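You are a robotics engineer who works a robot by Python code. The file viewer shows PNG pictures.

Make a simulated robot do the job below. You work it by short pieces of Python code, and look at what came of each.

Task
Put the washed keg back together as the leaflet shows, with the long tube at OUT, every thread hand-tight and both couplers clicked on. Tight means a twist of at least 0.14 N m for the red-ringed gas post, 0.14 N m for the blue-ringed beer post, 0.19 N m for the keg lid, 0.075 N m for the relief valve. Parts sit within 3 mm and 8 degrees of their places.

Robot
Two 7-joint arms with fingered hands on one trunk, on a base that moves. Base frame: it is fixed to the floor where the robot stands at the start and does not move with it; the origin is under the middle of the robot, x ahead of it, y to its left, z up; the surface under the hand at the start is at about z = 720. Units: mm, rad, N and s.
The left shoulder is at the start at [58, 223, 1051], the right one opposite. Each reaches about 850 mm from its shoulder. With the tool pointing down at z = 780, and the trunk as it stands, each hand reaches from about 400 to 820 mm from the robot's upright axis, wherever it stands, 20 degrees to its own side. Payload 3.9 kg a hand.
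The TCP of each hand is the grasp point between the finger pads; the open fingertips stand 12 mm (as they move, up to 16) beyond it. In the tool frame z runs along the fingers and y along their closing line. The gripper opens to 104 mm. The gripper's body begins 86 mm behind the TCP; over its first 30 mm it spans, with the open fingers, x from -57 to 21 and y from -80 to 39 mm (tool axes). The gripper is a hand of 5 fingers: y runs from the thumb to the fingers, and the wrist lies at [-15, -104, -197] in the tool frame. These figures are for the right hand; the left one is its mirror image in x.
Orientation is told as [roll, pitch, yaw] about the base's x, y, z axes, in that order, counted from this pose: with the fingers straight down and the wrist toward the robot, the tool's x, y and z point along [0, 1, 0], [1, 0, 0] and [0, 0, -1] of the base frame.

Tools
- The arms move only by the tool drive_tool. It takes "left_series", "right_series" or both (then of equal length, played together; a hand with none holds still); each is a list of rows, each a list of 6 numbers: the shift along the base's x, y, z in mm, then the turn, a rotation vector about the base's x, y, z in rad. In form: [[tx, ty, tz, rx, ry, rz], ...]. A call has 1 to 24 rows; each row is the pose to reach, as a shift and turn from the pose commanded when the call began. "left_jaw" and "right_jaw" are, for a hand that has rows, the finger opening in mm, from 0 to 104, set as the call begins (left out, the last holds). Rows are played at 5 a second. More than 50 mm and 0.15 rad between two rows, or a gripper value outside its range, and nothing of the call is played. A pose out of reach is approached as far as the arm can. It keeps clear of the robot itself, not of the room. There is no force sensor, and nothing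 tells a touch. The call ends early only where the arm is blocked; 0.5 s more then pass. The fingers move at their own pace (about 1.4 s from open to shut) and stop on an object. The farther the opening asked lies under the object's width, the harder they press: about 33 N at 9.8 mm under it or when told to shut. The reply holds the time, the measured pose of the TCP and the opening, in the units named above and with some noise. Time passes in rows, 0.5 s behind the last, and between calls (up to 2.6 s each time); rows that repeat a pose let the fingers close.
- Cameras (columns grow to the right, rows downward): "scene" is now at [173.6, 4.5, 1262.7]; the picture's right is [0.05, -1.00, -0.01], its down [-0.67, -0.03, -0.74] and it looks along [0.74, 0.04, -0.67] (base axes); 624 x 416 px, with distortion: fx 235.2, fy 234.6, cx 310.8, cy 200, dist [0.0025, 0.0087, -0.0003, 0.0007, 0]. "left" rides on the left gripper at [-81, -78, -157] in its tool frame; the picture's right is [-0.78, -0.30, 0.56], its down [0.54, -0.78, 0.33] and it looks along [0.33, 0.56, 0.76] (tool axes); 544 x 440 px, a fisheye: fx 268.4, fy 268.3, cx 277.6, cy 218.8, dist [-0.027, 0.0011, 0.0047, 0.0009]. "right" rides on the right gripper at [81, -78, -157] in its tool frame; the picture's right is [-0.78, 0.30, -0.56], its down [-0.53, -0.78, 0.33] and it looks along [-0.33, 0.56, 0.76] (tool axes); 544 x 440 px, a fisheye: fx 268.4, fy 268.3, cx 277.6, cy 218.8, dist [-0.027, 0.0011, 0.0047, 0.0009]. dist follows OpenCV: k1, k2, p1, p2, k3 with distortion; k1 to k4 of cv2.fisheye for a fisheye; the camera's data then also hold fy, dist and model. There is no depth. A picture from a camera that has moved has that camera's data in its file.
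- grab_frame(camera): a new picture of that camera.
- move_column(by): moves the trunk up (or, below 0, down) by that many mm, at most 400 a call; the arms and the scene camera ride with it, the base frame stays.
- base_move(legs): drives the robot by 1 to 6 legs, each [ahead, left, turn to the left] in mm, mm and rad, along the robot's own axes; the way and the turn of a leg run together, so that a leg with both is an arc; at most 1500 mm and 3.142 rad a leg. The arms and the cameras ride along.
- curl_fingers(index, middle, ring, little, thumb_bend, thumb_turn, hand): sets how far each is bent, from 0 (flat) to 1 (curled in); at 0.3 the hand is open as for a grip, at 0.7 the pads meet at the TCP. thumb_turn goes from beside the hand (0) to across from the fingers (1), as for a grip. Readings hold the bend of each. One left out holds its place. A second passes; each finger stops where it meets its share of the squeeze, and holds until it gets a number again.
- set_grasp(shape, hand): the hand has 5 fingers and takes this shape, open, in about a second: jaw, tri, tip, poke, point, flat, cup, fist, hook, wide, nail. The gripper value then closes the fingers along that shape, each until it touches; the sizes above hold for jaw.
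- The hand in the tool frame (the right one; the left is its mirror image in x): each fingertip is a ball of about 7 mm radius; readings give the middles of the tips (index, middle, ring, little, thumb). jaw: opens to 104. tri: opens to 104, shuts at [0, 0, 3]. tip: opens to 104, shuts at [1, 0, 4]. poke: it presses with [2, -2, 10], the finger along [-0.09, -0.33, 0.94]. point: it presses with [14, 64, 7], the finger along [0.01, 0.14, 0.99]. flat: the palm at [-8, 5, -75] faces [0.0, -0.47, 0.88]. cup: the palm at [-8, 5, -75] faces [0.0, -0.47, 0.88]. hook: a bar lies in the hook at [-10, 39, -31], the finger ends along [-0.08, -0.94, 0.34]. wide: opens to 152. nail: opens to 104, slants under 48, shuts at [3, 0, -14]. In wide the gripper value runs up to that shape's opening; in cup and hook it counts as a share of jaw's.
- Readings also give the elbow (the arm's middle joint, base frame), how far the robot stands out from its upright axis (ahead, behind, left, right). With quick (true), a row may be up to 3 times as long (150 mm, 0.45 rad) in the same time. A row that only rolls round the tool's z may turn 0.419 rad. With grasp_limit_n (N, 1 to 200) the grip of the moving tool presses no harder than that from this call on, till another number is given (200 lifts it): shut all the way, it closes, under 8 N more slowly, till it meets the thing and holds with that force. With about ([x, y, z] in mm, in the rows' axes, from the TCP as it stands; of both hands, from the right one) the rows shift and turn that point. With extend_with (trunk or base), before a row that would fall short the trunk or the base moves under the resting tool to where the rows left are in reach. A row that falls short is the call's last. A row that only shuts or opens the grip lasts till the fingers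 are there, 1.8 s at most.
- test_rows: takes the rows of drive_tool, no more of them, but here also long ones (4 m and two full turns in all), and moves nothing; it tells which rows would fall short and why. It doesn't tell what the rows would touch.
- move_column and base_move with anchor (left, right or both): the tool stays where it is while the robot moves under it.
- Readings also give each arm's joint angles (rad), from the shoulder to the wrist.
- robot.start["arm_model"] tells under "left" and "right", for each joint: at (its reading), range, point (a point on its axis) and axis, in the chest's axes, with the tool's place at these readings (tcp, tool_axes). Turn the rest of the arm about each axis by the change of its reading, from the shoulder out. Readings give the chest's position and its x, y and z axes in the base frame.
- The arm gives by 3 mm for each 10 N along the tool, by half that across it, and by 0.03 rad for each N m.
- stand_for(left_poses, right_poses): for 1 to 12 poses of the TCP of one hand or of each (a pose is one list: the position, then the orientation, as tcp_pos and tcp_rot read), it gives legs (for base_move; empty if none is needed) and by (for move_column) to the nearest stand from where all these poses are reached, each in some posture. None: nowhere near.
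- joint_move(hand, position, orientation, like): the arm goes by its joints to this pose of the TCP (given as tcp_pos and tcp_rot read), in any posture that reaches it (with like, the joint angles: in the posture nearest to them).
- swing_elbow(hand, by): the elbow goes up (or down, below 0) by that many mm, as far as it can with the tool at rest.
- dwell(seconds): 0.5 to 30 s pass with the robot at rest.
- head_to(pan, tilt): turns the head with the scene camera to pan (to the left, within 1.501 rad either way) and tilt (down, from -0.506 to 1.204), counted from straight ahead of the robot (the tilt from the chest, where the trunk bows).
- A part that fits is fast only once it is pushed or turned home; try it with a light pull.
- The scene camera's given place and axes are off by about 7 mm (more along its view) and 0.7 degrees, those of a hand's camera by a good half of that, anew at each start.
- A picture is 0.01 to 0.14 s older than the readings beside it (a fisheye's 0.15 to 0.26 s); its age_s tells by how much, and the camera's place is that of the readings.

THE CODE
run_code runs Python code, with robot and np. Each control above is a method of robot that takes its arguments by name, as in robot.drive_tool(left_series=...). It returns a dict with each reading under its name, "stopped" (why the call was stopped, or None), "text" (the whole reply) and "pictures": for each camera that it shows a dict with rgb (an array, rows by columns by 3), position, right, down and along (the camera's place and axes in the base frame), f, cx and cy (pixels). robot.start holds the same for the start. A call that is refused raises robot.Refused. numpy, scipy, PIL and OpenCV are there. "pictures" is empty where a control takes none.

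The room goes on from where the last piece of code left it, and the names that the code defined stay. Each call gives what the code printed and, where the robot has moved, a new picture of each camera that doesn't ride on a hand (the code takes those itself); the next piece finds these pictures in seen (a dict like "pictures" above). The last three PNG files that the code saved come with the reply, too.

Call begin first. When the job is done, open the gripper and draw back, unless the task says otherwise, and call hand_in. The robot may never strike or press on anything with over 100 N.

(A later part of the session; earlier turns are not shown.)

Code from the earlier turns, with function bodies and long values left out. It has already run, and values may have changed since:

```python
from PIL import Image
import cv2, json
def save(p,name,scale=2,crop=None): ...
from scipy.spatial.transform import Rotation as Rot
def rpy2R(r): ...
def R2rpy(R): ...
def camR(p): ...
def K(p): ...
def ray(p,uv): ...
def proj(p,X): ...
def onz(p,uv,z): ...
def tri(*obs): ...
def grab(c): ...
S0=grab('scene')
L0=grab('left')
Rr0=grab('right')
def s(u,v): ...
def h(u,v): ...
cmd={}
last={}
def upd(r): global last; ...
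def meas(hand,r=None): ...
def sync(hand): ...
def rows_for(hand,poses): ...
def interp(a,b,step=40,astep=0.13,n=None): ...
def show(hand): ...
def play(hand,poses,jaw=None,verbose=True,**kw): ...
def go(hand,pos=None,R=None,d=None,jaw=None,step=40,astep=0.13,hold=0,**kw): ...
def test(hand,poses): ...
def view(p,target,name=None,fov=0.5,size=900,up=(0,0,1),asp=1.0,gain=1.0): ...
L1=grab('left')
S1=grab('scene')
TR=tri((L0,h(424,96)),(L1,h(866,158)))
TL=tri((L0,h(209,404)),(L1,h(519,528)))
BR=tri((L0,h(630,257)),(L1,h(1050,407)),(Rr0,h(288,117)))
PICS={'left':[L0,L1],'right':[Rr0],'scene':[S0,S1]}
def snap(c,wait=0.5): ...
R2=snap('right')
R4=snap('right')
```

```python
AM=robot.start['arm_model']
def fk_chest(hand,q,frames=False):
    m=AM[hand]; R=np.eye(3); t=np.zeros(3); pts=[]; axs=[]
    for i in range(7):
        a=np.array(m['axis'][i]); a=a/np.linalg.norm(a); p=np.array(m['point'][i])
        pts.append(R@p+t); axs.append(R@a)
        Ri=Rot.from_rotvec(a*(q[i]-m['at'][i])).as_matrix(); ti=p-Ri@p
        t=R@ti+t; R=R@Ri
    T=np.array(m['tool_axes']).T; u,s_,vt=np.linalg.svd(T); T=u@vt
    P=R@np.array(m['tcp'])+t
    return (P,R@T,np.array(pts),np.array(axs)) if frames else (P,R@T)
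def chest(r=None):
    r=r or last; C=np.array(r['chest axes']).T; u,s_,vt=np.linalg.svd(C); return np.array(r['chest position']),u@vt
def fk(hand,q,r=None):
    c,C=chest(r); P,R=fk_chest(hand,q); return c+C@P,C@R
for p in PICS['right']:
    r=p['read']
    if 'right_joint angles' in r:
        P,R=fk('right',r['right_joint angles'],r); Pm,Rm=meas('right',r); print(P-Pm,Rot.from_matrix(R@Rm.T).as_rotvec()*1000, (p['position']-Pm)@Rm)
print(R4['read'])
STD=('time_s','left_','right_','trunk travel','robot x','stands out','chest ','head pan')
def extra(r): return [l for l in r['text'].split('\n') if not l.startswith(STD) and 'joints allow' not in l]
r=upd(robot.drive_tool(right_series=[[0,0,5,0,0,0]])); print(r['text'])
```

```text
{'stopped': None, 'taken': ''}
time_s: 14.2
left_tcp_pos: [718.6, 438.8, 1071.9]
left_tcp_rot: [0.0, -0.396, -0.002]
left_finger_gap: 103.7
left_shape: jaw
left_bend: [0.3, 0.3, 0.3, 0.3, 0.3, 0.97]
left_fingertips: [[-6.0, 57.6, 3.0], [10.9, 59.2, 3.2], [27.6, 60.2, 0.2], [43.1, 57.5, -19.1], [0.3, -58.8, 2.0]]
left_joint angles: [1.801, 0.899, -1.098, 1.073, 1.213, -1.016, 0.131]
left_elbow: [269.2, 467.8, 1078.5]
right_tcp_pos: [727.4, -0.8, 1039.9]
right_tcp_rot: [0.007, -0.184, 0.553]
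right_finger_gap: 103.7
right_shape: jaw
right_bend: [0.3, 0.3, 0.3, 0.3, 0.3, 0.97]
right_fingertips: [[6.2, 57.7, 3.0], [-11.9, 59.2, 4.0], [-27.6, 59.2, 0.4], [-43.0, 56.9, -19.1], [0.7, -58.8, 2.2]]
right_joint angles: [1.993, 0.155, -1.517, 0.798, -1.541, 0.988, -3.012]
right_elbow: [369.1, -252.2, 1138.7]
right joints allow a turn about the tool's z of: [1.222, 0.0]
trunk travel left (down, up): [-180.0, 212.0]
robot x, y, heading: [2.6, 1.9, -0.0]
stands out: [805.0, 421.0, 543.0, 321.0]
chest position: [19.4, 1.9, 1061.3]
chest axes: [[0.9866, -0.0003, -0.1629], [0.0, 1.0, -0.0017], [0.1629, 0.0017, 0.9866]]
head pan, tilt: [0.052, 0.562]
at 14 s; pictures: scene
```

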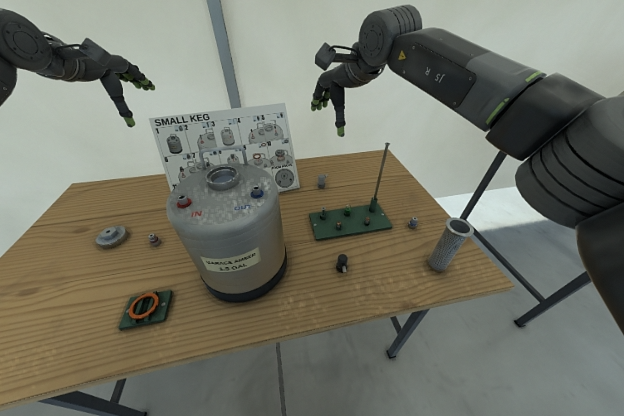

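```python
def play(hand,poses,jaw=None,verbose=True,**kw):
    for i in range(0,len(poses),24):
        ch=poses[i:i+24]
        a={hand+'_series':rows_for(hand,ch)}
        if jaw is not None: a[hand+'_jaw']=float(jaw)
        r=upd(robot.drive_tool(**a,**kw))
        cmd[hand]=(ch[-1][0].copy(),ch[-1][1].copy())
        ex=extra(r)
        if ex: print('EXTRA',ex)
        if r['stopped'] or any('short' in l for l in ex):
            print('STOPPED:',r['stopped']); show(hand); sync(hand); raise RuntimeError('move stopped or short')
    if verbose: show(hand)
    return r
def snap(c,wait=0.5):
    if wait: upd(robot.dwell(seconds=wait))
    p=grab(c); p['read']=dict(last); PICS[c].append(p); return p
sync('right')
go('right',[560,-200,1080],[0,0,0])
for hand in ['left','right']:
    P,R=fk(hand,last[hand+'_joint angles']); Pm,Rm=meas(hand); print(P-Pm,Rot.from_matrix(R@Rm.T).as_rotvec()*1000)
print(last['text'])
for i in range(3):
    p=snap('right'); Pm,Rm=meas('right'); print(Pm,p['position'],p['along']*1000,(p['position']-Pm)@Rm)
```

```text
right t=16.2 pos [ 561.8 -200.7 1079.7] rpy [0.0, 0.0, 0.003] err [ 1.8 -0.7 -0.3] rerr [0.0, -0.0, 0.003] gap 103.7 q [ 2.3   0.77 -1.66  1.66 -1.64  1.43 -2.25]
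[-0.66  1.49  1.02] [-1.78 -1.89 -1.14]
[-1.49  1.83  1.73] [ 1.07 -4.16 -1.82]
time_s: 16.2
left_tcp_pos: [718.7, 438.2, 1072.0]
left_tcp_rot: [0.0, -0.396, -0.002]
left_finger_gap: 103.7
left_shape: jaw
left_bend: [0.3, 0.3, 0.3, 0.3, 0.3, 0.97]
left_fingertips: [[-6.0, 57.6, 3.0], [10.9, 59.2, 3.2], [27.6, 60.2, 0.2], [43.1, 57.5, -19.1], [0.3, -58.8, 2.0]]
left_joint angles: [1.796, 0.895, -1.094, 1.066, 1.213, -1.012, 0.126]
left_elbow: [273.8, 470.3, 1081.7]
right_tcp_pos: [561.8, -200.7, 1079.7]
right_tcp_rot: [0.0, 0.0, 0.003]
right_finger_gap: 103.7
right_shape: jaw
right_bend: [0.3, 0.3, 0.3, 0.3, 0.3, 0.97]
right_fingertips: [[6.2, 57.7, 3.0], [-11.9, 59.2, 4.0], [-27.6, 59.2, 0.4], [-43.0, 56.9, -19.1], [0.7, -58.8, 2.2]]
right_joint angles: [2.304, 0.77, -1.663, 1.656, -1.637, 1.429, -2.248]
right_elbow: [270.8, -439.6, 1190.4]
right joints allow a turn about the tool's z of: [1.92, -0.524]
trunk travel left (down, up): [-180.0, 212.0]
robot x, y, heading: [2.6, 1.9, -0.0]
stands out: [785.0, 421.0, 542.0, 506.0]
chest position: [19.4, 1.3, 1062.0]
chest axes: [[0.987, 0.0, -0.161], [-0.0001, 1.0, -0.0006], [0.161, 0.0006, 0.987]]
head pan, tilt: [0.052, 0.562]
[ 561.4 -200.8 1080.2] [ 484.4 -118.3 1236.4] [ 556.8 -333.1 -761. ] [  82.42  -76.91 -156.29]
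[ 561.5 -200.7 1080.1] [ 484.5 -118.1 1236.3] [ 556.7 -333.  -761. ] [  82.59  -76.83 -156.29]
[ 561.6 -200.6 1080.1] [ 484.5 -118.  1236.2] [ 556.8 -333.  -761. ] [  82.6   -76.93 -156.19]
at 18 s; pictures: scene
```

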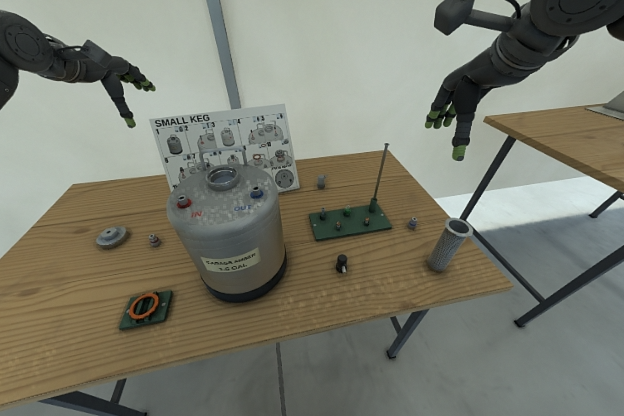

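```python
go('right',[540,-260,1100],[0,0,0])
q=last['right_joint angles']; like=[q[0],q[1],q[2],q[3],q[4]+np.pi,-q[5],q[6]+np.pi]
print(fk('right',like))
r=upd(robot.joint_move(hand='right',position=[540,-260,1100],orientation=[0,0,0],like=[float(x) for x in like])); print(r['text']); sync('right')
print(onz(S0,s(1289,713),720),onz(S0,s(0,1010),720))
```

```text
right t=19.2 pos [ 539.6 -260.3 1098.8] rpy [-0.002, 0.001, 0.004] err [-0.4 -0.3 -1.2] rerr [-0.002, 0.001, 0.004] gap 103.7 q [ 2.37  0.91 -1.67  1.68 -1.58  1.47 -2.38]
(array([ 538.27, -259.17, 1099.34]), array([[-0.,  1., -0.],
       [ 1.,  0., -0.],
       [-0., -0., -1.]]))
time_s: 24.1
left_tcp_pos: [719.2, 438.9, 1072.6]
left_tcp_rot: [0.0, -0.396, -0.002]
left_finger_gap: 103.7
left_shape: jaw
left_bend: [0.3, 0.3, 0.3, 0.3, 0.3, 0.97]
left_fingertips: [[-6.0, 57.6, 3.0], [10.9, 59.2, 3.2], [27.6, 60.2, 0.2], [43.1, 57.5, -19.1], [0.3, -58.8, 2.0]]
left_joint angles: [1.81, 0.897, -1.091, 1.068, 1.211, -1.023, 0.126]
left_elbow: [273.5, 470.8, 1075.0]
right_tcp_pos: [539.6, -261.1, 1101.2]
right_tcp_rot: [-0.002, 0.002, -0.001]
right_finger_gap: 103.7
right_shape: jaw
right_bend: [0.3, 0.3, 0.3, 0.3, 0.3, 0.97]
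right_fingertips: [[6.2, 57.7, 3.0], [-11.9, 59.2, 4.0], [-27.6, 59.2, 0.4], [-43.0, 56.9, -19.1], [0.7, -58.8, 2.2]]
right_joint angles: [2.361, 0.909, -1.632, 1.672, 1.55, -1.497, 0.763]
right_elbow: [235.1, -470.2, 1176.6]
trunk travel left (down, up): [-180.0, 212.0]
robot x, y, heading: [2.6, 1.9, -0.0]
stands out: [785.0, 423.0, 542.0, 538.0]
chest position: [19.9, 0.9, 1057.8]
chest axes: [[0.986, -0.0001, -0.1667], [0.0, 1.0, -0.0005], [0.1667, 0.0005, 0.986]]
head pan, tilt: [0.052, 0.562]
[ 488.69 -470.58  720.  ] [227.21 551.21 720.  ]
at 24 s; pictures: scene
```

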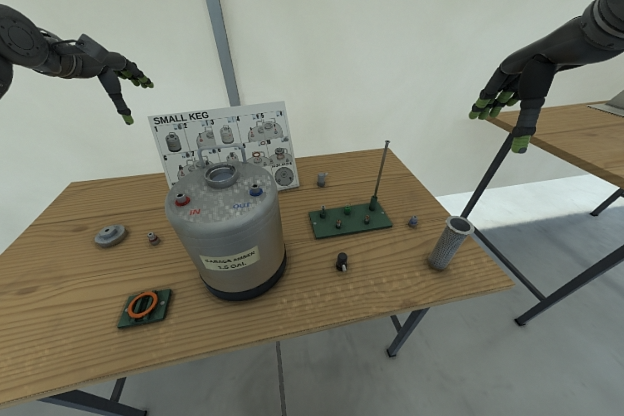

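```python
def can(hand,poses,quiet=False):
    ps=[(np.array(p,float),rpy2R(R) if np.shape(R)==(3,) else np.array(R)) for p,R in poses]
    r=robot.test_rows(**{hand+'_series':rows_for(hand,ps)})
    ok='every row is in reach' in r['text']
    if not ok and not quiet: print(r['text'].split('\n')[0])
    return ok
def mv(hand,pos,R=None,**kw):
    R=cmd[hand][1] if R is None else R
    if not can(hand,[(pos,R)]): raise RuntimeError('not reachable')
    return go(hand,pos,R,**kw)
i0=len(PICS['right'])
for pos,rpy in [([620,-120,1060],[0,0,0]),([680,-60,1060],[0,-0.2,0.5]),([600,30,1080],[0,-0.1,0.9]),([520,60,1090],[0,0,0.3]),([520,140,1100],[0,-0.2,0.5]),([560,60,1100],[0.3,-0.3,0.0]),([560,-20,1080],[0.0,-0.2,-0.4])]:
    if can('right',[(pos,rpy)]):
        go('right',pos,rpy); snap('right',1.0)
def montage(ps,name,cols=3,scale=1):
    ims=[p['rgb'] if isinstance(p,dict) else p for p in ps]; H,W=ims[0].shape[:2]; n=len(ims); rows=(n+cols-1)//cols
    M=np.zeros((rows*H,cols*W,3),np.uint8)
    for i,im in enumerate(ims): M[i//cols*H:i//cols*H+im.shape[0],i%cols*W:i%cols*W+im.shape[1]]=im
    Image.fromarray(M).resize((int(cols*W*scale),int(rows*H*scale)),Image.LANCZOS).save(name)
montage(PICS['right'][i0:],'m.png')
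```

```text
right t=25.6 pos [ 620.7 -117.6 1058.2] rpy [-0.002, 0.003, -0.001] err [ 0.7  2.4 -1.8] rerr [-0.002, 0.003, -0.001] gap 103.7 q [ 2.2   0.49 -1.63  1.4   1.43 -1.4   0.92]
right t=28.2 pos [ 679.2  -58.4 1059.6] rpy [0.002, -0.205, 0.499] err [-0.8  1.6 -0.4] rerr [0.004, -0.003, -0.001] gap 103.7 q [ 2.04  0.43 -1.52  1.22  1.5  -1.03  0.36]
right t=30.7 pos [ 600.4   29.6 1078.8] rpy [0.005, -0.101, 0.903] err [ 0.4 -0.4 -1.2] rerr [0.004, 0.003, 0.004] gap 103.7 q [ 2.07  0.3  -1.43  1.21  1.75 -1.16  0.07]
right t=33.2 pos [ 519.5   61.1 1090.3] rpy [0.002, -0.005, 0.296] err [-0.5  1.1  0.3] rerr [0.003, -0.004, -0.004] gap 103.7 q [ 2.3   0.2  -1.57  1.48  1.56 -1.38  1.03]
right t=35.3 pos [ 520.   141.6 1099.4] rpy [-0.002, -0.198, 0.503] err [ 0.   1.6 -0.6] rerr [-0.003, 0.001, 0.003] gap 103.7 q [ 2.27  0.09 -1.54  1.47  1.41 -1.19  1.  ]
right t=37.8 pos [ 559.6   61.5 1099.3] rpy [0.302, -0.298, -0.002] err [-0.4  1.5 -0.7] rerr [0.002, 0.002, -0.001] gap 103.7 q [ 2.26  0.31 -1.62  1.7   1.17 -1.22  1.6 ]
right t=40.9 pos [ 560.3  -18.5 1078.7] rpy [0.0, -0.202, -0.394] err [ 0.3  1.5 -1.3] rerr [-0.001, -0.002, 0.006] gap 103.7 q [ 2.37  0.19 -1.74  1.54  1.34 -1.65  1.66]
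at 42 s; pictures: scene, m.png
```

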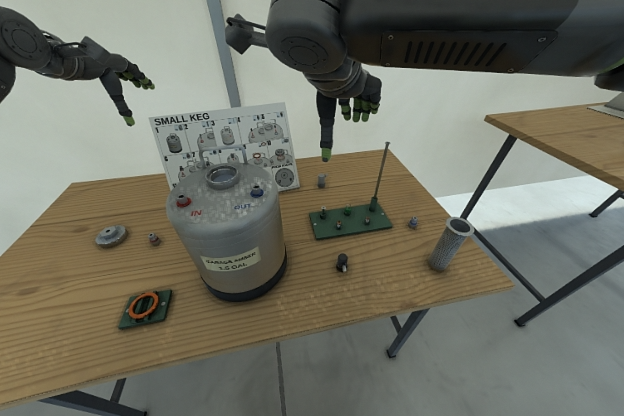

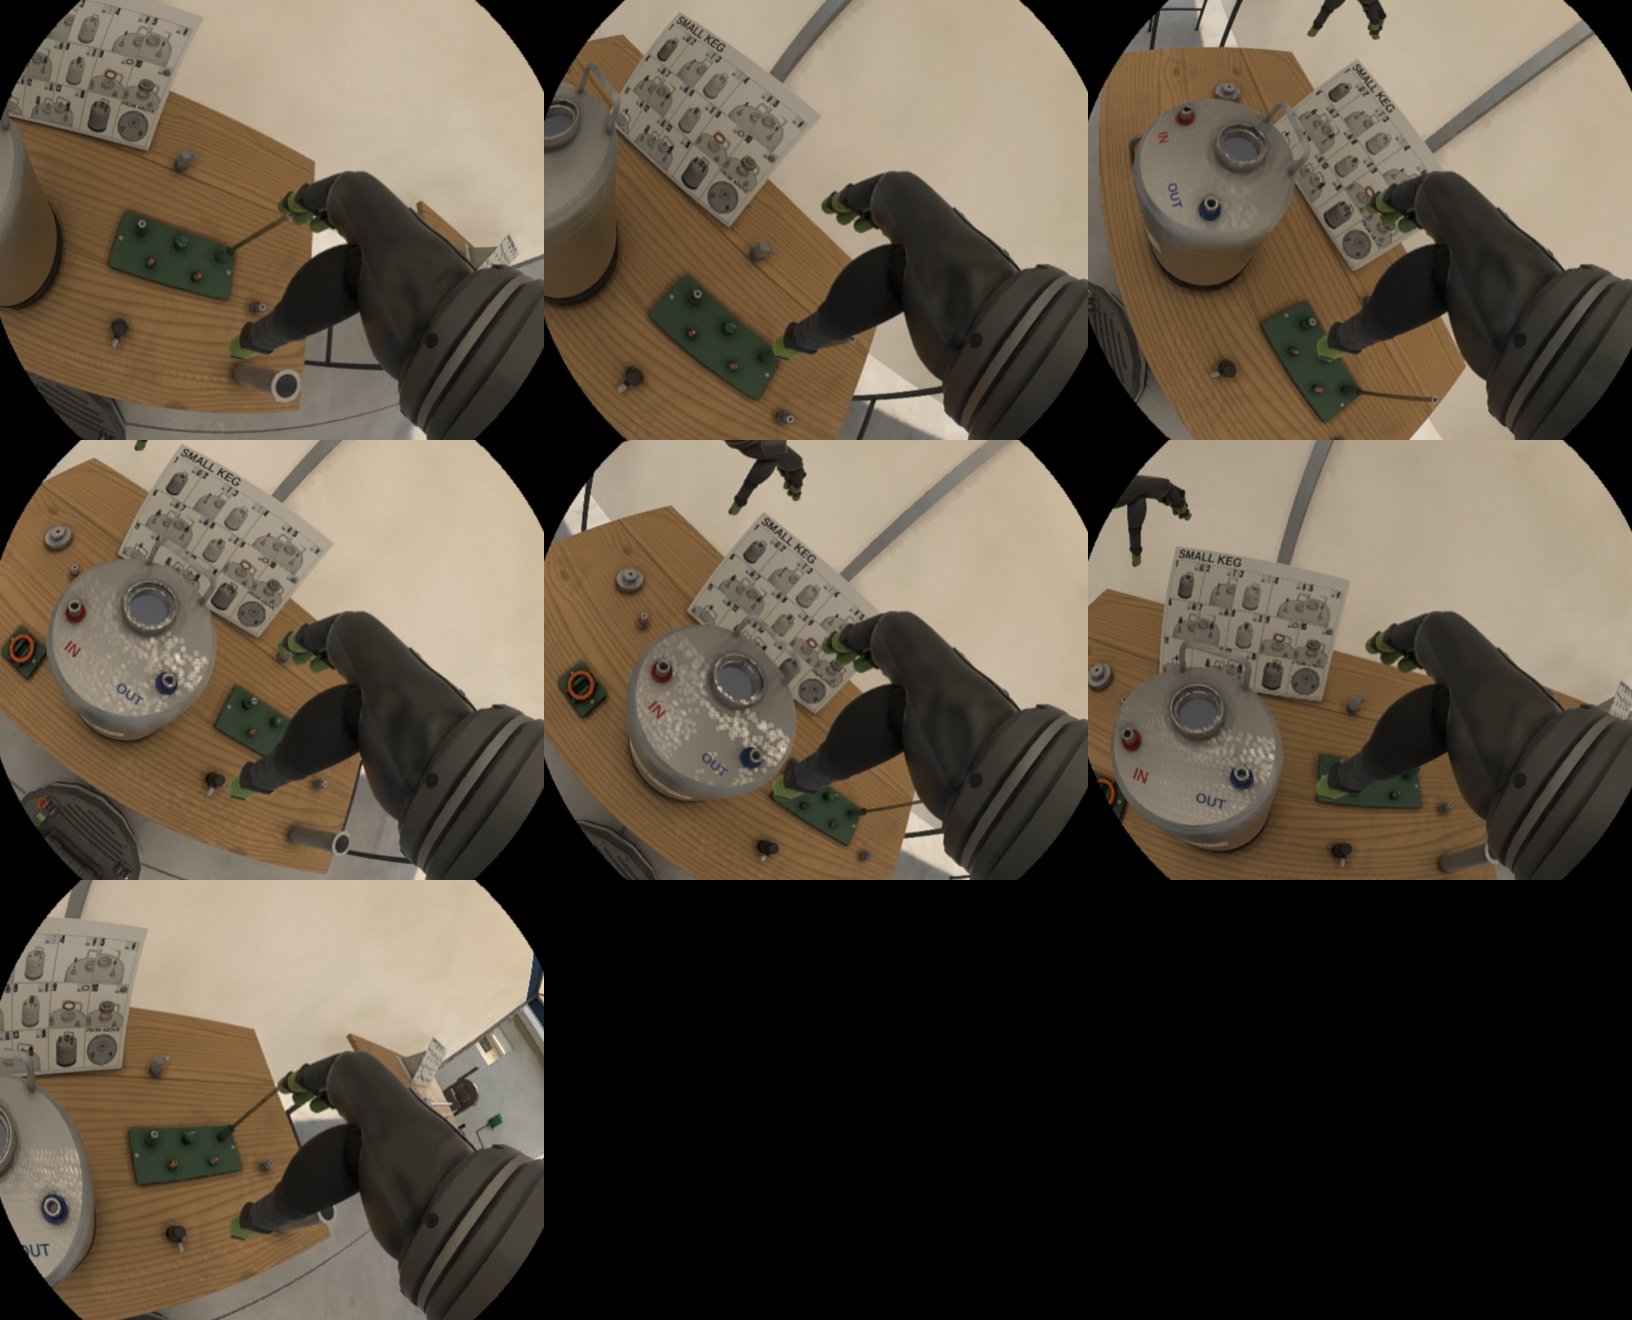

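```python
mv('right',[520,-230,1080],[0,0,0])
j0=len(PICS['left'])
for pos,rpy in [([660,470,1070],[0,-0.2,-0.3]),([560,560,1000],[0,0,0]),([520,640,950],[0,-0.1,0.2]),([480,500,1000],[0,0,-0.3]),([470,400,1090],[0,0,-0.6]),([500,330,1100],[0,-0.2,0]),([520,300,1100],[-0.3,-0.3,0.3]),([600,340,1100],[0,-0.1,-0.8])]:
    if can('left',[(pos,rpy)]):
        go('left',pos,rpy); snap('left',1.0)
montage(PICS['left'][j0:],'m.png')
```

```text
right t=43.7 pos [ 520.5 -229.5 1077. ] rpy [0.003, -0.001, 0.0] err [ 0.5  0.5 -3. ] rerr [0.003, -0.001, 0.0] gap 103.7 q [ 2.35  0.91 -1.67  1.82  1.53 -1.46  0.91]
left t=44.8 pos [ 658.7  470.4 1071.3] rpy [-0.004, -0.2, -0.301] err [-1.3  0.4  1.3] rerr [-0.004, 0.001, -0.002] gap 103.7 q [ 1.87  0.91 -1.03  0.85  1.51 -1.33 -0.39]
left t=47.1 pos [ 558.9  561.  1002.7] rpy [-0.001, 0.001, -0.002] err [-1.1  1.   2.7] rerr [-0.001, 0.001, -0.002] gap 103.7 q [ 1.74  1.22 -1.07  1.15  1.42 -1.4  -0.11]
left t=49.2 pos [518.4 641.4 951.7] rpy [0.001, -0.1, 0.2] err [-1.6  1.4  1.7] rerr [0.001, 0.0, 0.0] gap 103.7 q [ 1.54  1.44 -1.07  1.24  1.46 -1.12 -0.02]
left t=51.5 pos [ 480.   500.3 1000.5] rpy [0.003, 0.0, -0.298] err [0.  0.3 0.5] rerr [0.003, -0.001, 0.002] gap 103.7 q [ 1.59  1.45 -0.96  1.54  1.66 -1.42 -0.2 ]
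left t=54.0 pos [ 469.1  402.  1089.9] rpy [-0.0, -0.002, -0.599] err [-0.9  2.  -0.1] rerr [-0.001, -0.002, 0.001] gap 103.7 q [ 1.83  1.24 -0.92  1.56  1.76 -1.69 -0.19]
left t=57.2 pos [ 499.4  330.7 1101.2] rpy [-0.001, -0.196, 0.002] err [-0.6  0.7  1.2] rerr [-0.001, 0.004, 0.002] gap 103.7 q [ 1.91  1.18 -1.02  1.93  1.32 -1.59  0.68]
left t=59.1 pos [ 518.7  301.  1100.3] rpy [-0.3, -0.3, 0.294] err [-1.3  1.   0.3] rerr [-0.0, 0.0, -0.006] gap 103.7 q [ 1.83  1.2  -1.    2.04  1.18 -1.47  1.13]
left t=62.4 pos [ 599.2  340.4 1102.1] rpy [0.003, -0.099, -0.801] err [-0.8  0.4  2.1] rerr [0.003, -0.001, -0.001] gap 103.7 q [ 1.89  0.85 -0.98  1.07  1.7  -1.6  -0.49]
at 63 s; pictures: scene, m.png
```

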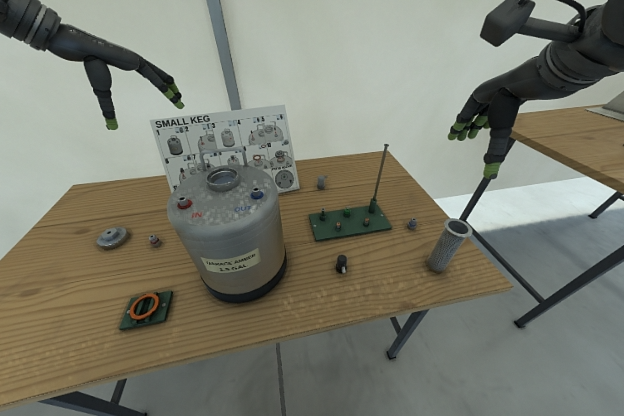

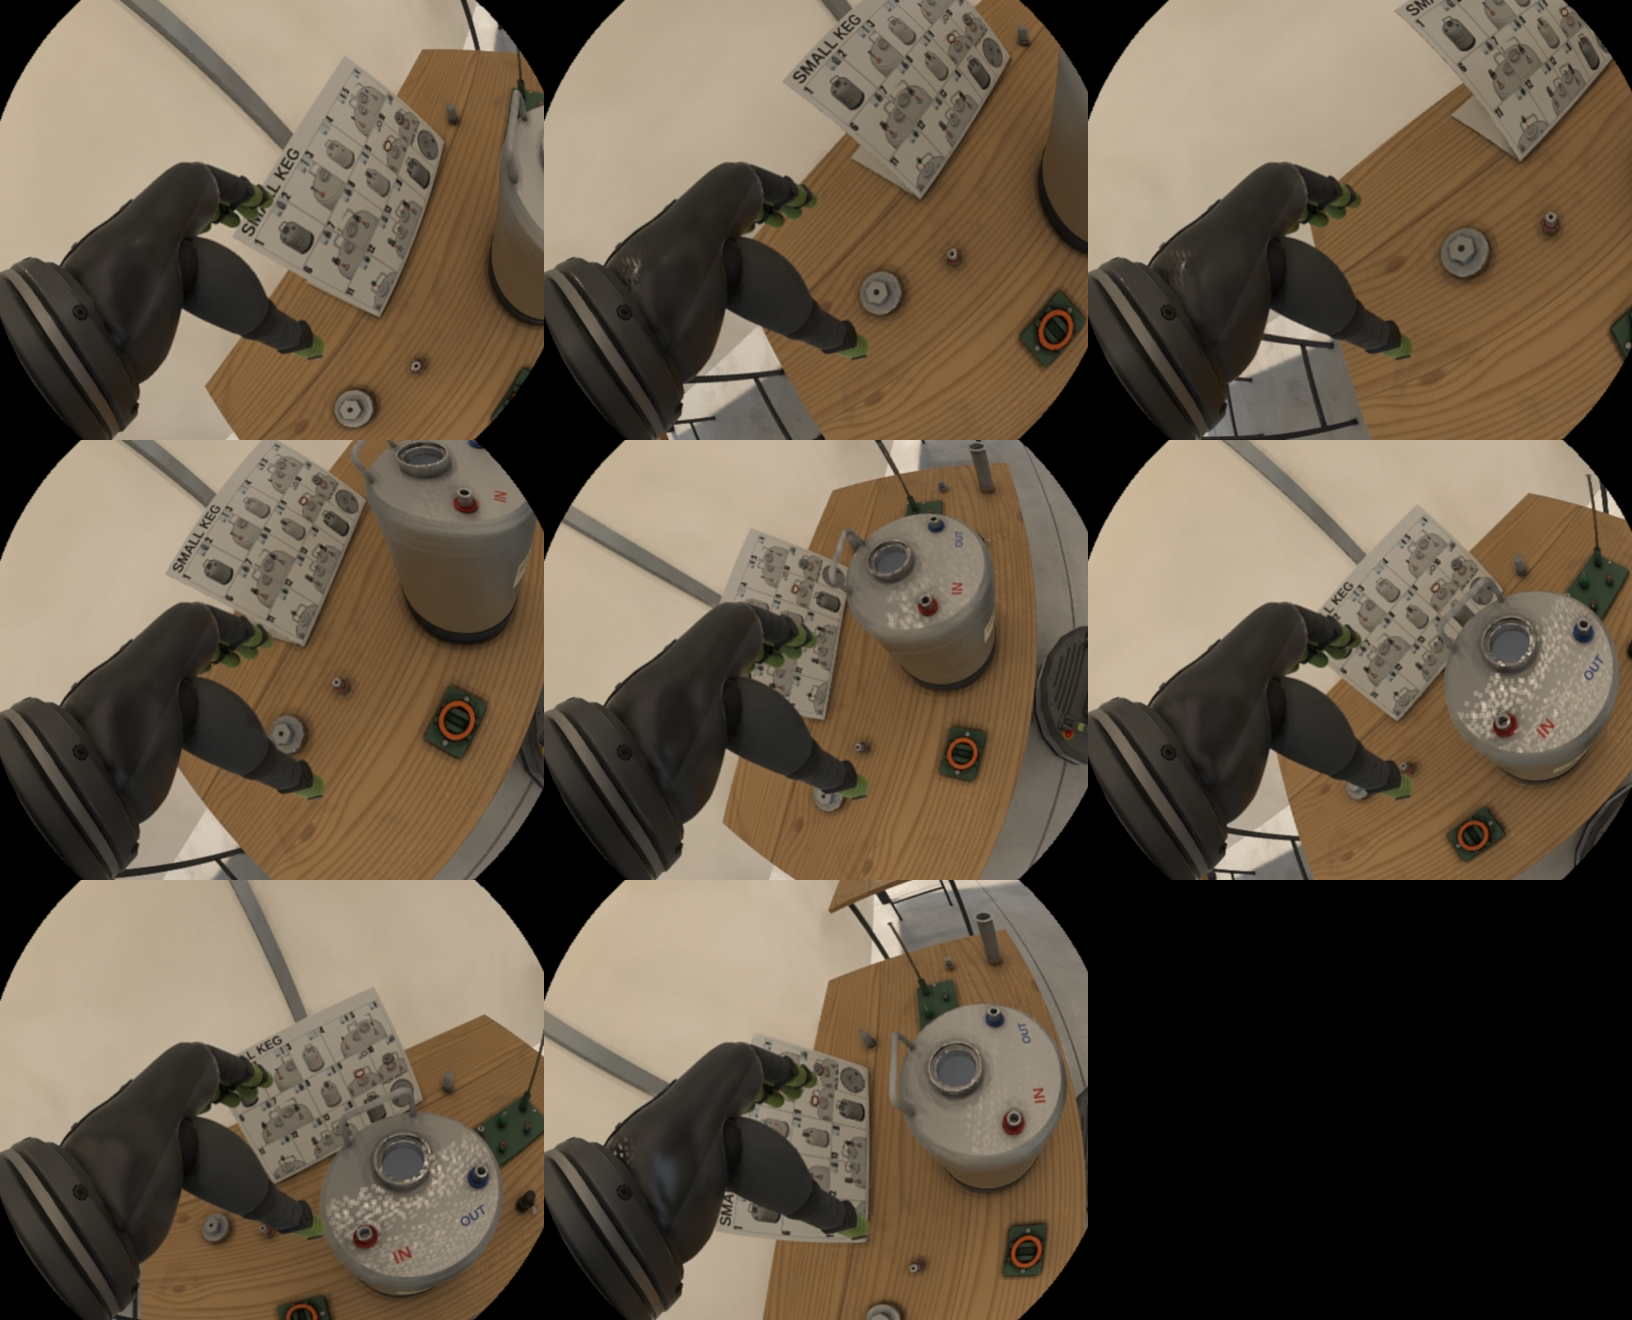

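```python
src=r'''
import numpy as np, cv2
from scipy.spatial.transform import Rotation as Rot
'''
def ortho(p,O,U,V,w,hh,res=1.0):
    a,b=np.meshgrid(np.arange(int(w/res))*res,np.arange(int(hh/res))*res)
    X=np.array(O)+a[...,None]*U+b[...,None]*V
    uv=proj(p,X.reshape(-1,3)).reshape(*a.shape,2).astype(np.float32)
    im=cv2.remap(p['rgb'],uv[...,0],uv[...,1],cv2.INTER_CUBIC)
    return im
TLp=np.array([822,517,1001.]);U=np.array([986-822,145-517,0.]);U/=np.linalg.norm(U);V=np.array([701,475,722.])-TLp;V-=U*(V@U);V/=np.linalg.norm(V)
planes={'leaf':(TLp-10*U-10*V,U,V,440,330),
 'table':(np.array([1000,750,720.]),np.array([0,-1.,0]),np.array([-1.,0,0]),1200,750),
 'keg':(np.array([680,330,975.]),np.array([0,-1.,0]),np.array([-1.,0,0]),260,270)}
allp=PICS['right']+PICS['left']
montage([ortho(p,*planes['leaf']) for p in allp],'m.png',cols=5,scale=0.7)
montage([ortho(p,*planes['keg']) for p in allp],'m2.png',cols=7,scale=0.9)
print(len(PICS['right']),len(PICS['left']))
```

```text
15 10
at 63 s; pictures: m.png, m2.png
```

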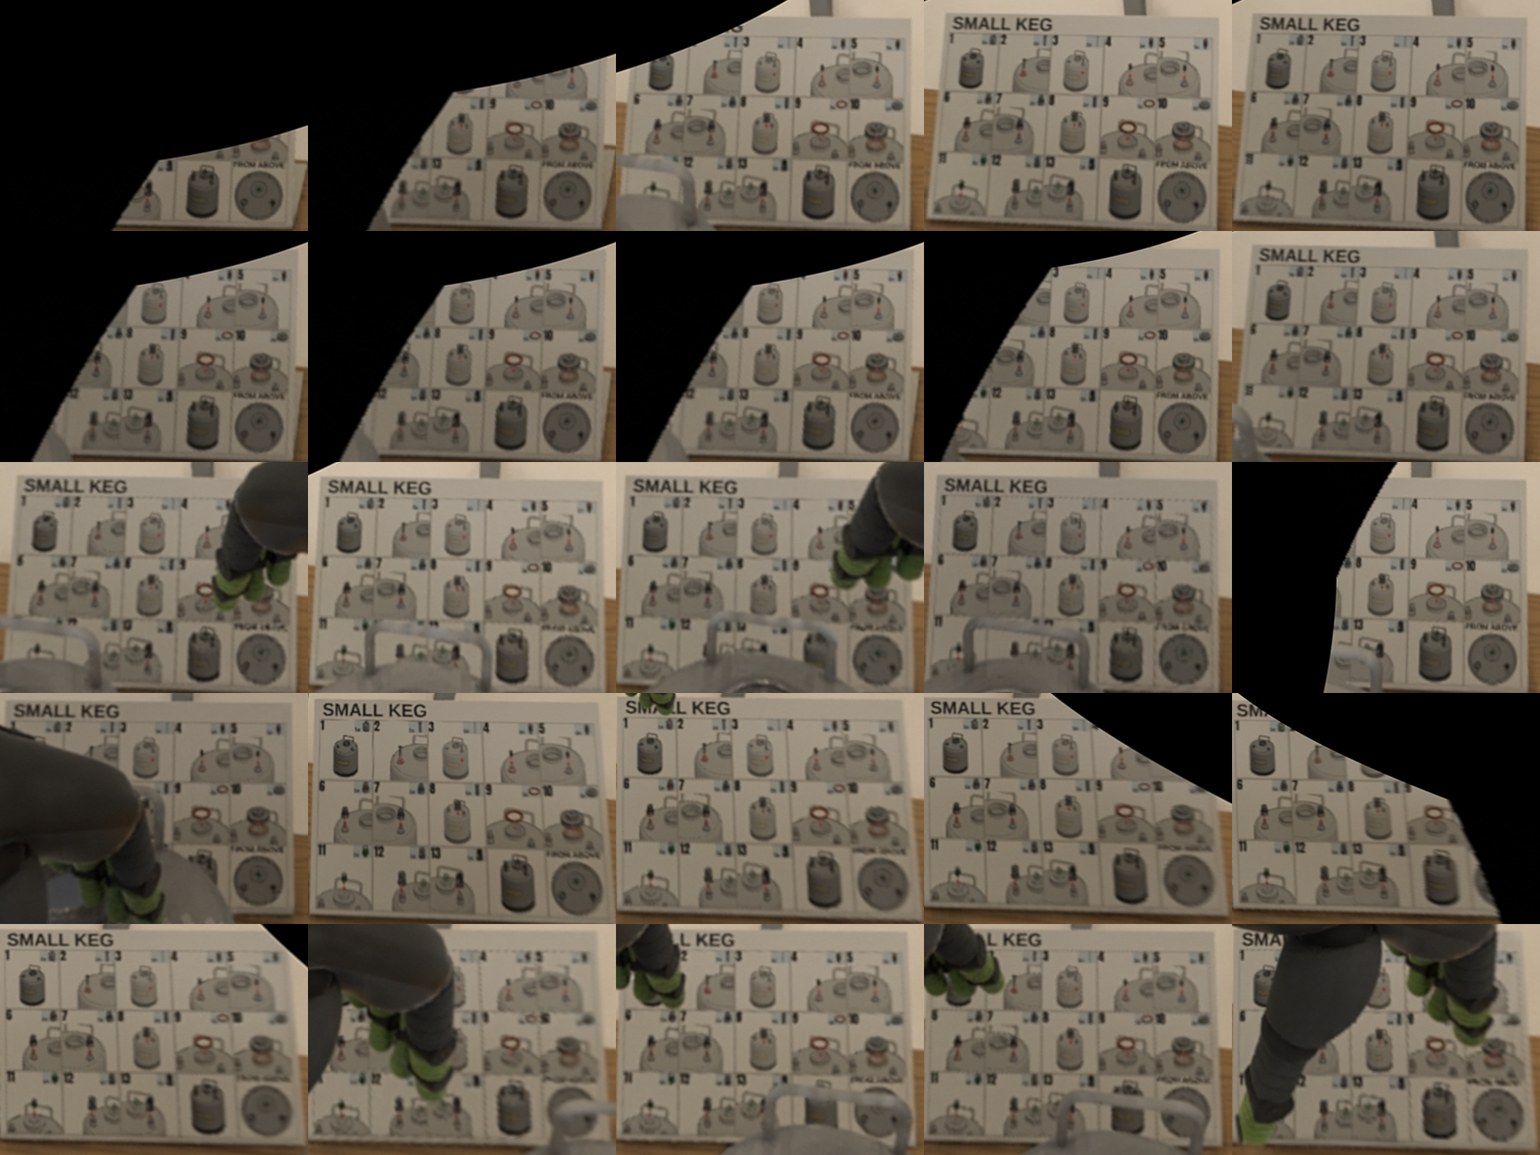

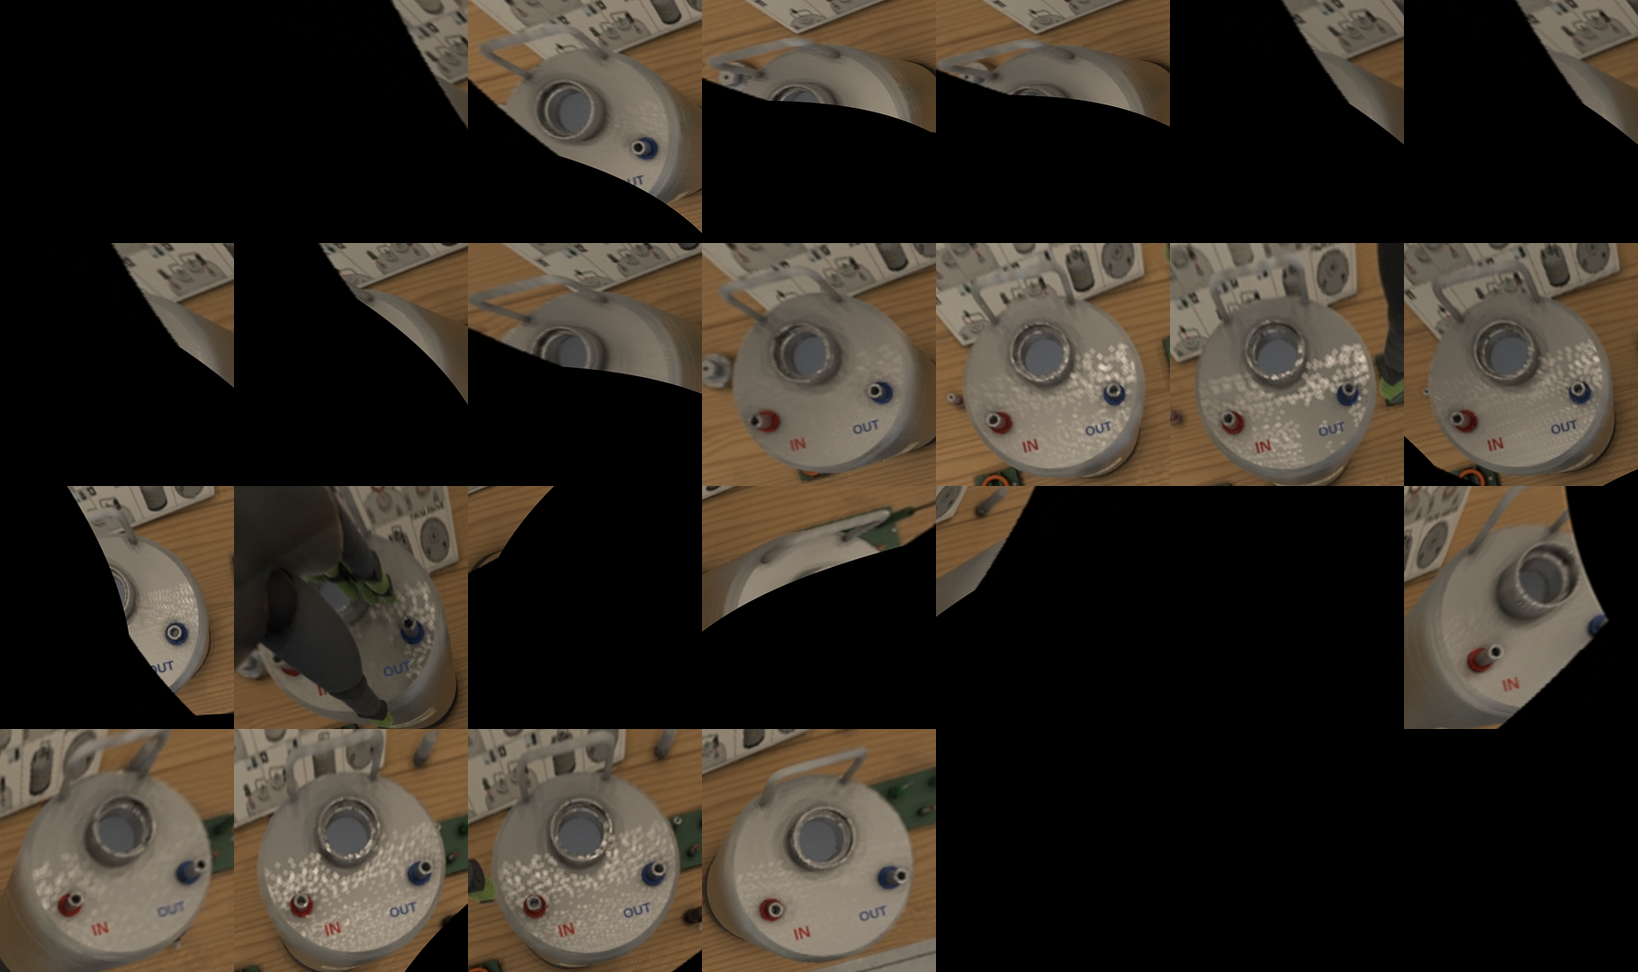

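```python
from scipy.optimize import least_squares
from scipy.sparse import lil_matrix
CAL={'left':np.zeros(6),'right':np.zeros(6),'scene':np.zeros(6)}
def adj(p,x,world=None):
    R=camR(p); q=dict(p); pos=p['position']+R@x[:3]; R=R@Rot.from_rotvec(x[3:]).as_matrix()
    if world is not None: pos=pos+world[:3]; R=Rot.from_rotvec(world[3:]).as_matrix()@R
    q.update(position=pos,right=R[:,0],down=R[:,1],along=R[:,2]); return q
def C(p): return p if p.get('cal') else dict(adj(p,CAL[p['cam']]),cal=True)
def chan(im,ch):
    im=im.astype(np.float32)
    if ch=='g': return im.mean(2)
    if ch=='r': return (im[...,0]-im[...,1])/(im.sum(2)+30)*500
    if ch=='b': return (im[...,2]-im[...,0])/(im.sum(2)+30)*500
def patch(p,X,U,V,half,res=1.0):
    n=int(half/res); return ortho(p,X-n*res*U-n*res*V,U,V,(2*n+1)*res+1e-6,(2*n+1)*res+1e-6,res)
def match(p,lm,S=12):
    X,U,V,hf,res=lm['X'],lm['U'],lm['V'],lm['half'],lm['res']
    d=X-p['position']; d/=np.linalg.norm(d)
    if d@p['along']<0.45 or abs(d@np.cross(U,V))<0.35: return None
    uv=proj(p,X); H,W=p['rgb'].shape[:2]
    if not(6<uv[0]<W-6 and 6<uv[1]<H-6): return None
    im=chan(patch(p,X,U,V,hf+S,res),lm['ch']); m=cv2.matchTemplate(im,lm['T'],cv2.TM_CCOEFF_NORMED)
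    _,mx,_,(a,b)=cv2.minMaxLoc(m)
    if mx<lm.get('thr',0.8) or a in(0,m.shape[1]-1) or b in(0,m.shape[0]-1): return None
    da=0.5*(m[b,a-1]-m[b,a+1])/(m[b,a-1]-2*mx+m[b,a+1]); db=0.5*(m[b-1,a]-m[b+1,a])/(m[b-1,a]-2*mx+m[b+1,a])
    c=(m.shape[0]-1)/2
    return proj(p,X+(a+da-c)*res*U+(b+db-c)*res*V)
def mklm(p,X,U,V,half,ch='g',res=1.0,**k):
    return dict(X=np.array(X,float),U=U,V=V,half=half,ch=ch,res=res,ref=p,uv=proj(C(p),X),T=chan(patch(C(p),X,U,V,half,res),ch),**k)
def retemplate(lm):
    p=C(lm['ref']); d=ray(p,lm['uv']); X=p['position']+d*((lm['X']-p['position'])@d)
    lm['T']=chan(patch(p,X,lm['U'],lm['V'],lm['half'],lm['res']),lm['ch'])
LM=[]
ref=PICS['right'][4]; O,U,V,w,hh=planes['leaf']; g=ortho(ref,O,U,V,w,hh).mean(2).astype(np.float32)
mask=np.zeros(g.shape,np.uint8); mask[35:305,45:400]=1
for a,b in cv2.goodFeaturesToTrack(g,50,0.03,25,mask=mask,blockSize=11)[:,0]: LM.append(mklm(ref,O+a*U+b*V,U,V,16,kind='leaf'))
O,U,V,w,hh=planes['keg']; ref=PICS['right'][10]
LM.append(mklm(ref,O+106*U+224*V,U,V,14,'r',0.5,kind='keg',thr=0.75)); LM.append(mklm(ref,O+182*U+205*V,U,V,18,'b',0.5,kind='keg',thr=0.7))
O,U,V,w,hh=planes['table']
montage([ortho(PICS['right'][k],O,U,V,w,hh) for k in (8,11)]+[ortho(PICS['left'][k],O,U,V,w,hh) for k in (3,5)],'m.png',cols=2,scale=0.7)
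print(len(LM))
```

```text
52
at 63 s; pictures: m.png
```

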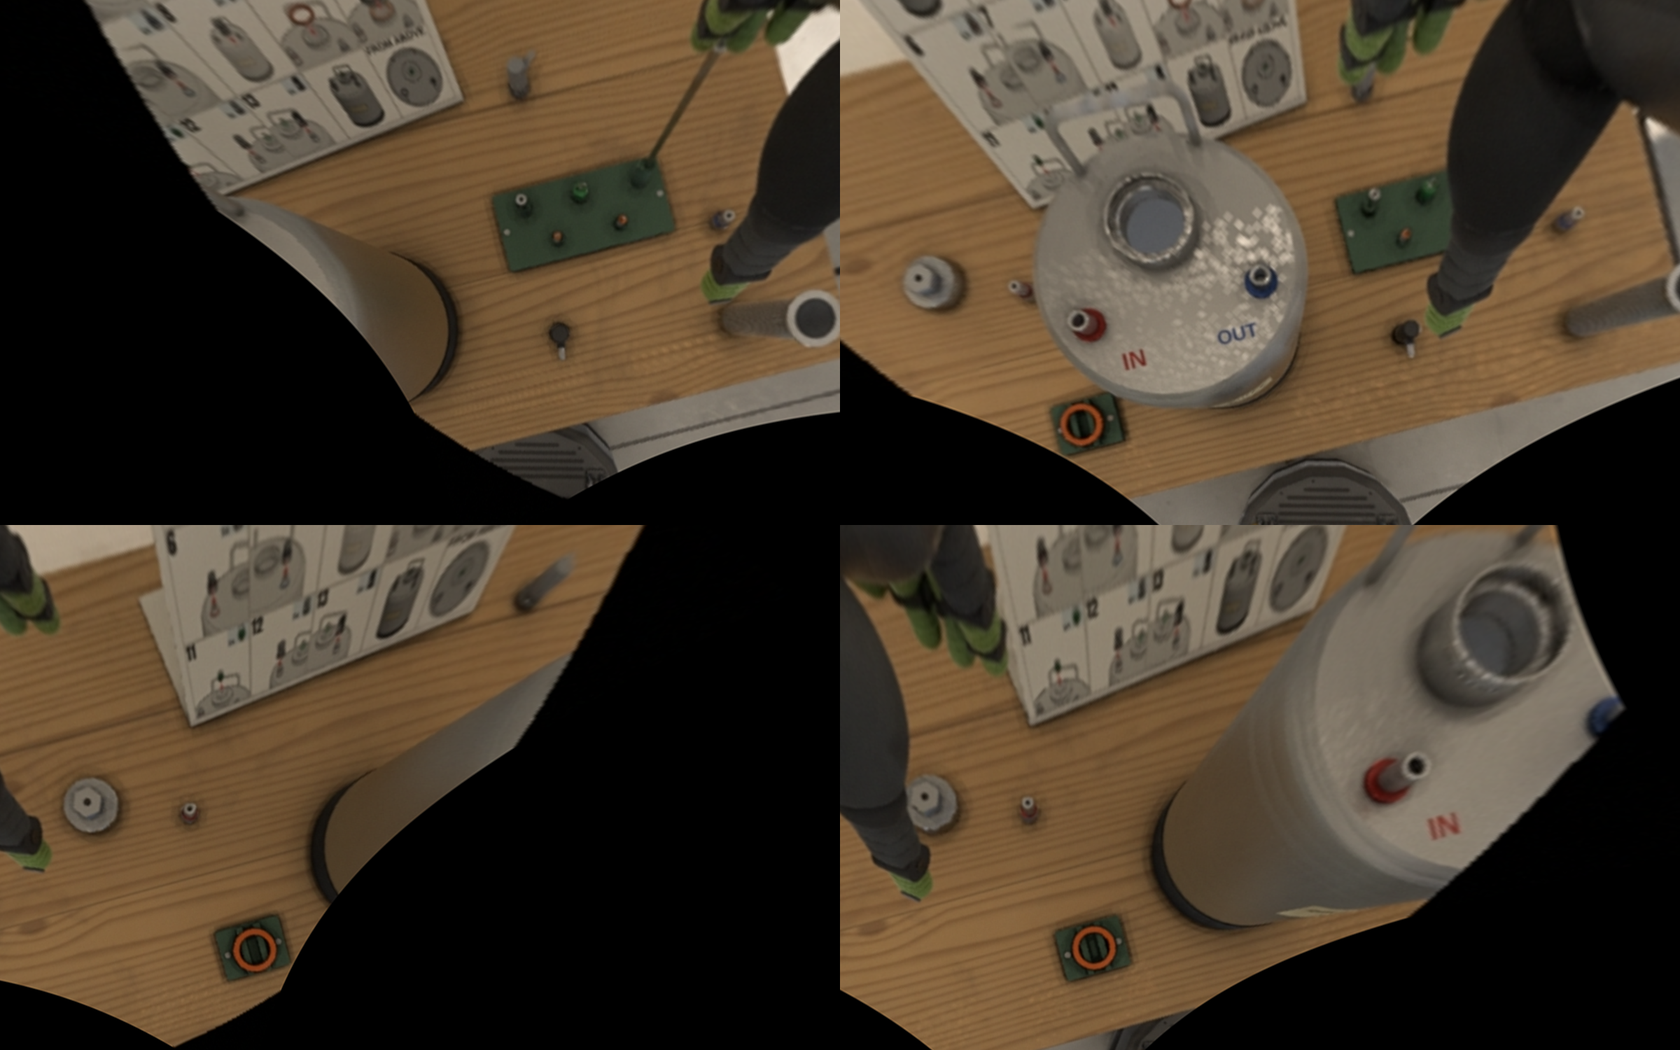

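```python
O,U,V,w,hh=planes['table']
def tpt(p,a,b,z):
    X=O+a/0.7*U+b/0.7*V; return onz(p,proj(p,X),z)
pr=PICS['right'][8]; pl=PICS['left'][3]
for p,a,b,z,hf,ch in [(pr,507,232,728,9,'g'),(pr,660,193,728,9,'g'),(pr,511,270,726,14,'r'),(pr,493,195,726,14,'r'),(pr,673,229,726,14,'r'),(pr,662,398,720,20,'g'),(pl,254,950-525,745,36,'r'),(pl,32,927-525,720,25,'g'),(pl,228,955-525,728,8,'g'),(pl,87,801-525,750,9,'g')]:
    LM.append(mklm(p,tpt(p,a,b,z),U,V,hf,ch,kind='table'))
allp=PICS['right'][1:5]+PICS['right'][7:]+PICS['left'][1:]+[PICS['right'][0],PICS['left'][0]]
def run_ba(allp,S=14,sp=0.5,sr=0.0012):
    obs=[]
    for i,p in enumerate(allp):
        pc=C(p)
        for j,lm in enumerate(LM):
            uv=match(pc,lm,S)
            if uv is not None: obs.append((i,j,*uv))
    obs=np.array(obs); I=obs[:,0].astype(int); J=obs[:,1].astype(int); n=len(allp); m=len(LM)
    cams=['left','right']; X0=np.array([l['X'] for l in LM])
    x0=np.r_[CAL['left'],CAL['right'],np.zeros(6*n),X0.ravel()]
    def res(x):
        X=x[12+6*n:].reshape(-1,3); out=np.zeros((len(obs),2))
        for i,p in enumerate(allp):
            k=cams.index(p['cam']); q=adj(p,x[6*k:6*k+6],x[12+6*i:18+6*i]); sel=I==i
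            if sel.any(): out[sel]=proj(q,X[J[sel]])-obs[sel,2:]
        return np.r_[out.ravel()/0.25,(x[12:12+6*n].reshape(-1,6)/np.r_[[sp]*3,[sr]*3]).ravel(),(X-X0).ravel()/50,x[:12]/np.tile(np.r_[[5]*3,[0.01]*3],2)]
    N=len(x0); Sp=lil_matrix((2*len(obs)+6*n+3*m+12,N),dtype=int)
    for o,(i,j) in enumerate(zip(I,J)):
        k=cams.index(allp[i]['cam']); Sp[2*o:2*o+2,6*k:6*k+6]=1; Sp[2*o:2*o+2,12+6*i:18+6*i]=1; Sp[2*o:2*o+2,12+6*n+3*j:15+6*n+3*j]=1
    for a in range(6*n+3*m): Sp[2*len(obs)+a,12+a]=1
    for a in range(12): Sp[2*len(obs)+6*n+3*m+a,a]=1
    from scipy.optimize._numdiff import approx_derivative, group_columns
    gr=group_columns(Sp); x=x0.copy()
    for it in range(12):
        r=res(x); Jm=approx_derivative(res,x,abs_step=1e-5,sparsity=(Sp,gr),method='2-point').toarray()
        w=np.ones(len(r)); e=np.linalg.norm(r[:2*len(obs)].reshape(-1,2),axis=1); c=2 if it>3 else 10
        w[:2*len(obs)]=np.repeat(1/(1+(e/c)**2),2)
        Hh=Jm.T@(Jm*w[:,None]); x=x-np.linalg.solve(Hh,Jm.T@(w*r))
    sd=np.sqrt(np.diag(np.linalg.inv(Hh)))
    print('obs',len(obs),'median px',np.median(e)*0.25)
    for k,c in enumerate(cams): CAL[c]=x[6*k:6*k+6].copy(); print(c,CAL[c][:3],CAL[c][3:]*1000,'sd',sd[6*k:6*k+3],sd[6*k+3:6*k+6]*1000)
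    for j,l in enumerate(LM): l['X']=x[12+6*n+3*j:15+6*n+3*j].copy(); l['n']=int((J==j).sum())
    return x[12:12+6*n].reshape(-1,6),I
def refit():
    Xs=np.array([l['X'] for l in LM if l['kind']=='leaf' and l['n']>4]); c=Xs.mean(0); nrm=np.linalg.svd(Xs-c)[2][2]
    Ul=planes['leaf'][1]; Ul=Ul-nrm*(Ul@nrm); Ul/=np.linalg.norm(Ul); Vl=planes['leaf'][2]; Vl=Vl-nrm*(Vl@nrm)-Ul*(Ul@Vl); Vl/=np.linalg.norm(Vl)
    print('leaf rms',np.std((Xs-c)@nrm),nrm,c)
    for l in LM:
        if l['kind']=='leaf': l['U'],l['V']=Ul,Vl
        retemplate(l)
    return c,Ul,Vl
for it in range(2):
    D,I=run_ba(allp,S=16 if it==0 else 8); LF=refit()
for i,p in enumerate(allp): print(p['cam'],(I==i).sum(),D[i,:3],D[i,3:]*1000)
for l in LM[50:]: print(l['X'],l['n'])
```

```text
obs 930 median px 0.06575372811352967
left [-1.98  2.05  7.23] [-2.64 12.33  9.33] sd [0.55 0.62 0.84] [0.98 0.91 0.91]
right [ 5.78  0.82 -0.71] [ 8.16 -7.42 -2.75] sd [0.66 0.57 0.82] [0.97 0.9  0.86]
leaf rms 0.33386210604925776 [-0.8  -0.32  0.5 ] [859.42 304.7  870.62]
obs 981 median px 0.0569685921956939
left [-2.17  2.19  7.33] [-2.58 12.76  9.5 ] sd [0.55 0.62 0.83] [0.95 0.88 0.9 ]
right [ 5.72  0.69 -0.61] [ 7.92 -7.48 -3.  ] sd [0.65 0.57 0.82] [0.93 0.88 0.85]
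leaf rms 0.07698699227668712 [-0.8  -0.32  0.5 ] [859.41 304.77 870.41]
right 27 [-0.14  0.19 -0.19] [-0.11  0.58  1.24]
right 49 [-0.49 -0.25  0.59] [ 0.18  0.62 -0.57]
right 55 [-0.58 -0.8   0.45] [-0.22  0.44  0.95]
right 54 [ 0.46  0.22 -0.61] [ 0.2   0.14 -0.81]
right 33 [-0.5  -0.28  0.44] [ 0.37  0.84 -0.48]
right 41 [-0.45 -0.33  0.24] [ 0.29  0.69 -1.11]
right 55 [ 0.82  0.09 -0.36] [-0.71 -1.19 -0.33]
right 45 [-0.13  0.37 -0.65] [ 1.56  0.04 -0.02]
right 54 [0.3  0.5  0.57] [ 0.14 -1.14  0.25]
right 49 [ 0.33  0.24 -0.24] [-0.58 -1.07 -0.64]
right 52 [ 0.2   0.14 -0.02] [0.02 0.25 0.5 ]
right 35 [-0.2   0.18  0.35] [0.49 0.38 0.2 ]
left 50 [-0.11  0.9   0.34] [ 0.33 -1.14  1.29]
left 50 [-0.22 -0.29 -0.04] [-0.82  0.7  -0.8 ]
left 45 [-0.68 -0.83  0.35] [-0.39  1.06 -1.93]
left 24 [ 0.09  0.23 -0.03] [-0.19 -0.3  -0.2 ]
left 55 [ 0.24  0.34 -0.76] [ 0.21 -0.28 -0.81]
left 36 [ 0.09 -0.03  0.27] [-0.81 -0.72  0.24]
left 44 [-0.31 -0.05  0.11] [0.6  0.49 0.9 ]
left 49 [ 0.06  0.54 -0.79] [0.05 1.43 0.67]
left 26 [ 0.38 -0.24 -0.36] [1.07 1.06 0.44]
right 13 [ 0.47  0.23 -0.31] [-0.06 -0.4   0.82]
left 40 [ 0.38 -1.1   0.65] [-0.54 -1.79 -0.04]
[455.99 225.75 975.96] 9
[476.11 148.84 975.76] 9
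[666.45  23.76 732.64] 12
[ 722.04 -190.03  733.04] 16
[613.97  18.28 727.32] 14
[719.09  44.36 729.53] 14
[ 673.4  -210.06  728.16] 13
[ 432.81 -198.87  720.05] 9
[393.87 396.28 741.29] 8
[425.63 704.44 721.11] 9
[385.34 430.2  733.02] 3
[593.   614.33 752.94] 11
at 63 s; pictures: none, as the robot has not moved
```

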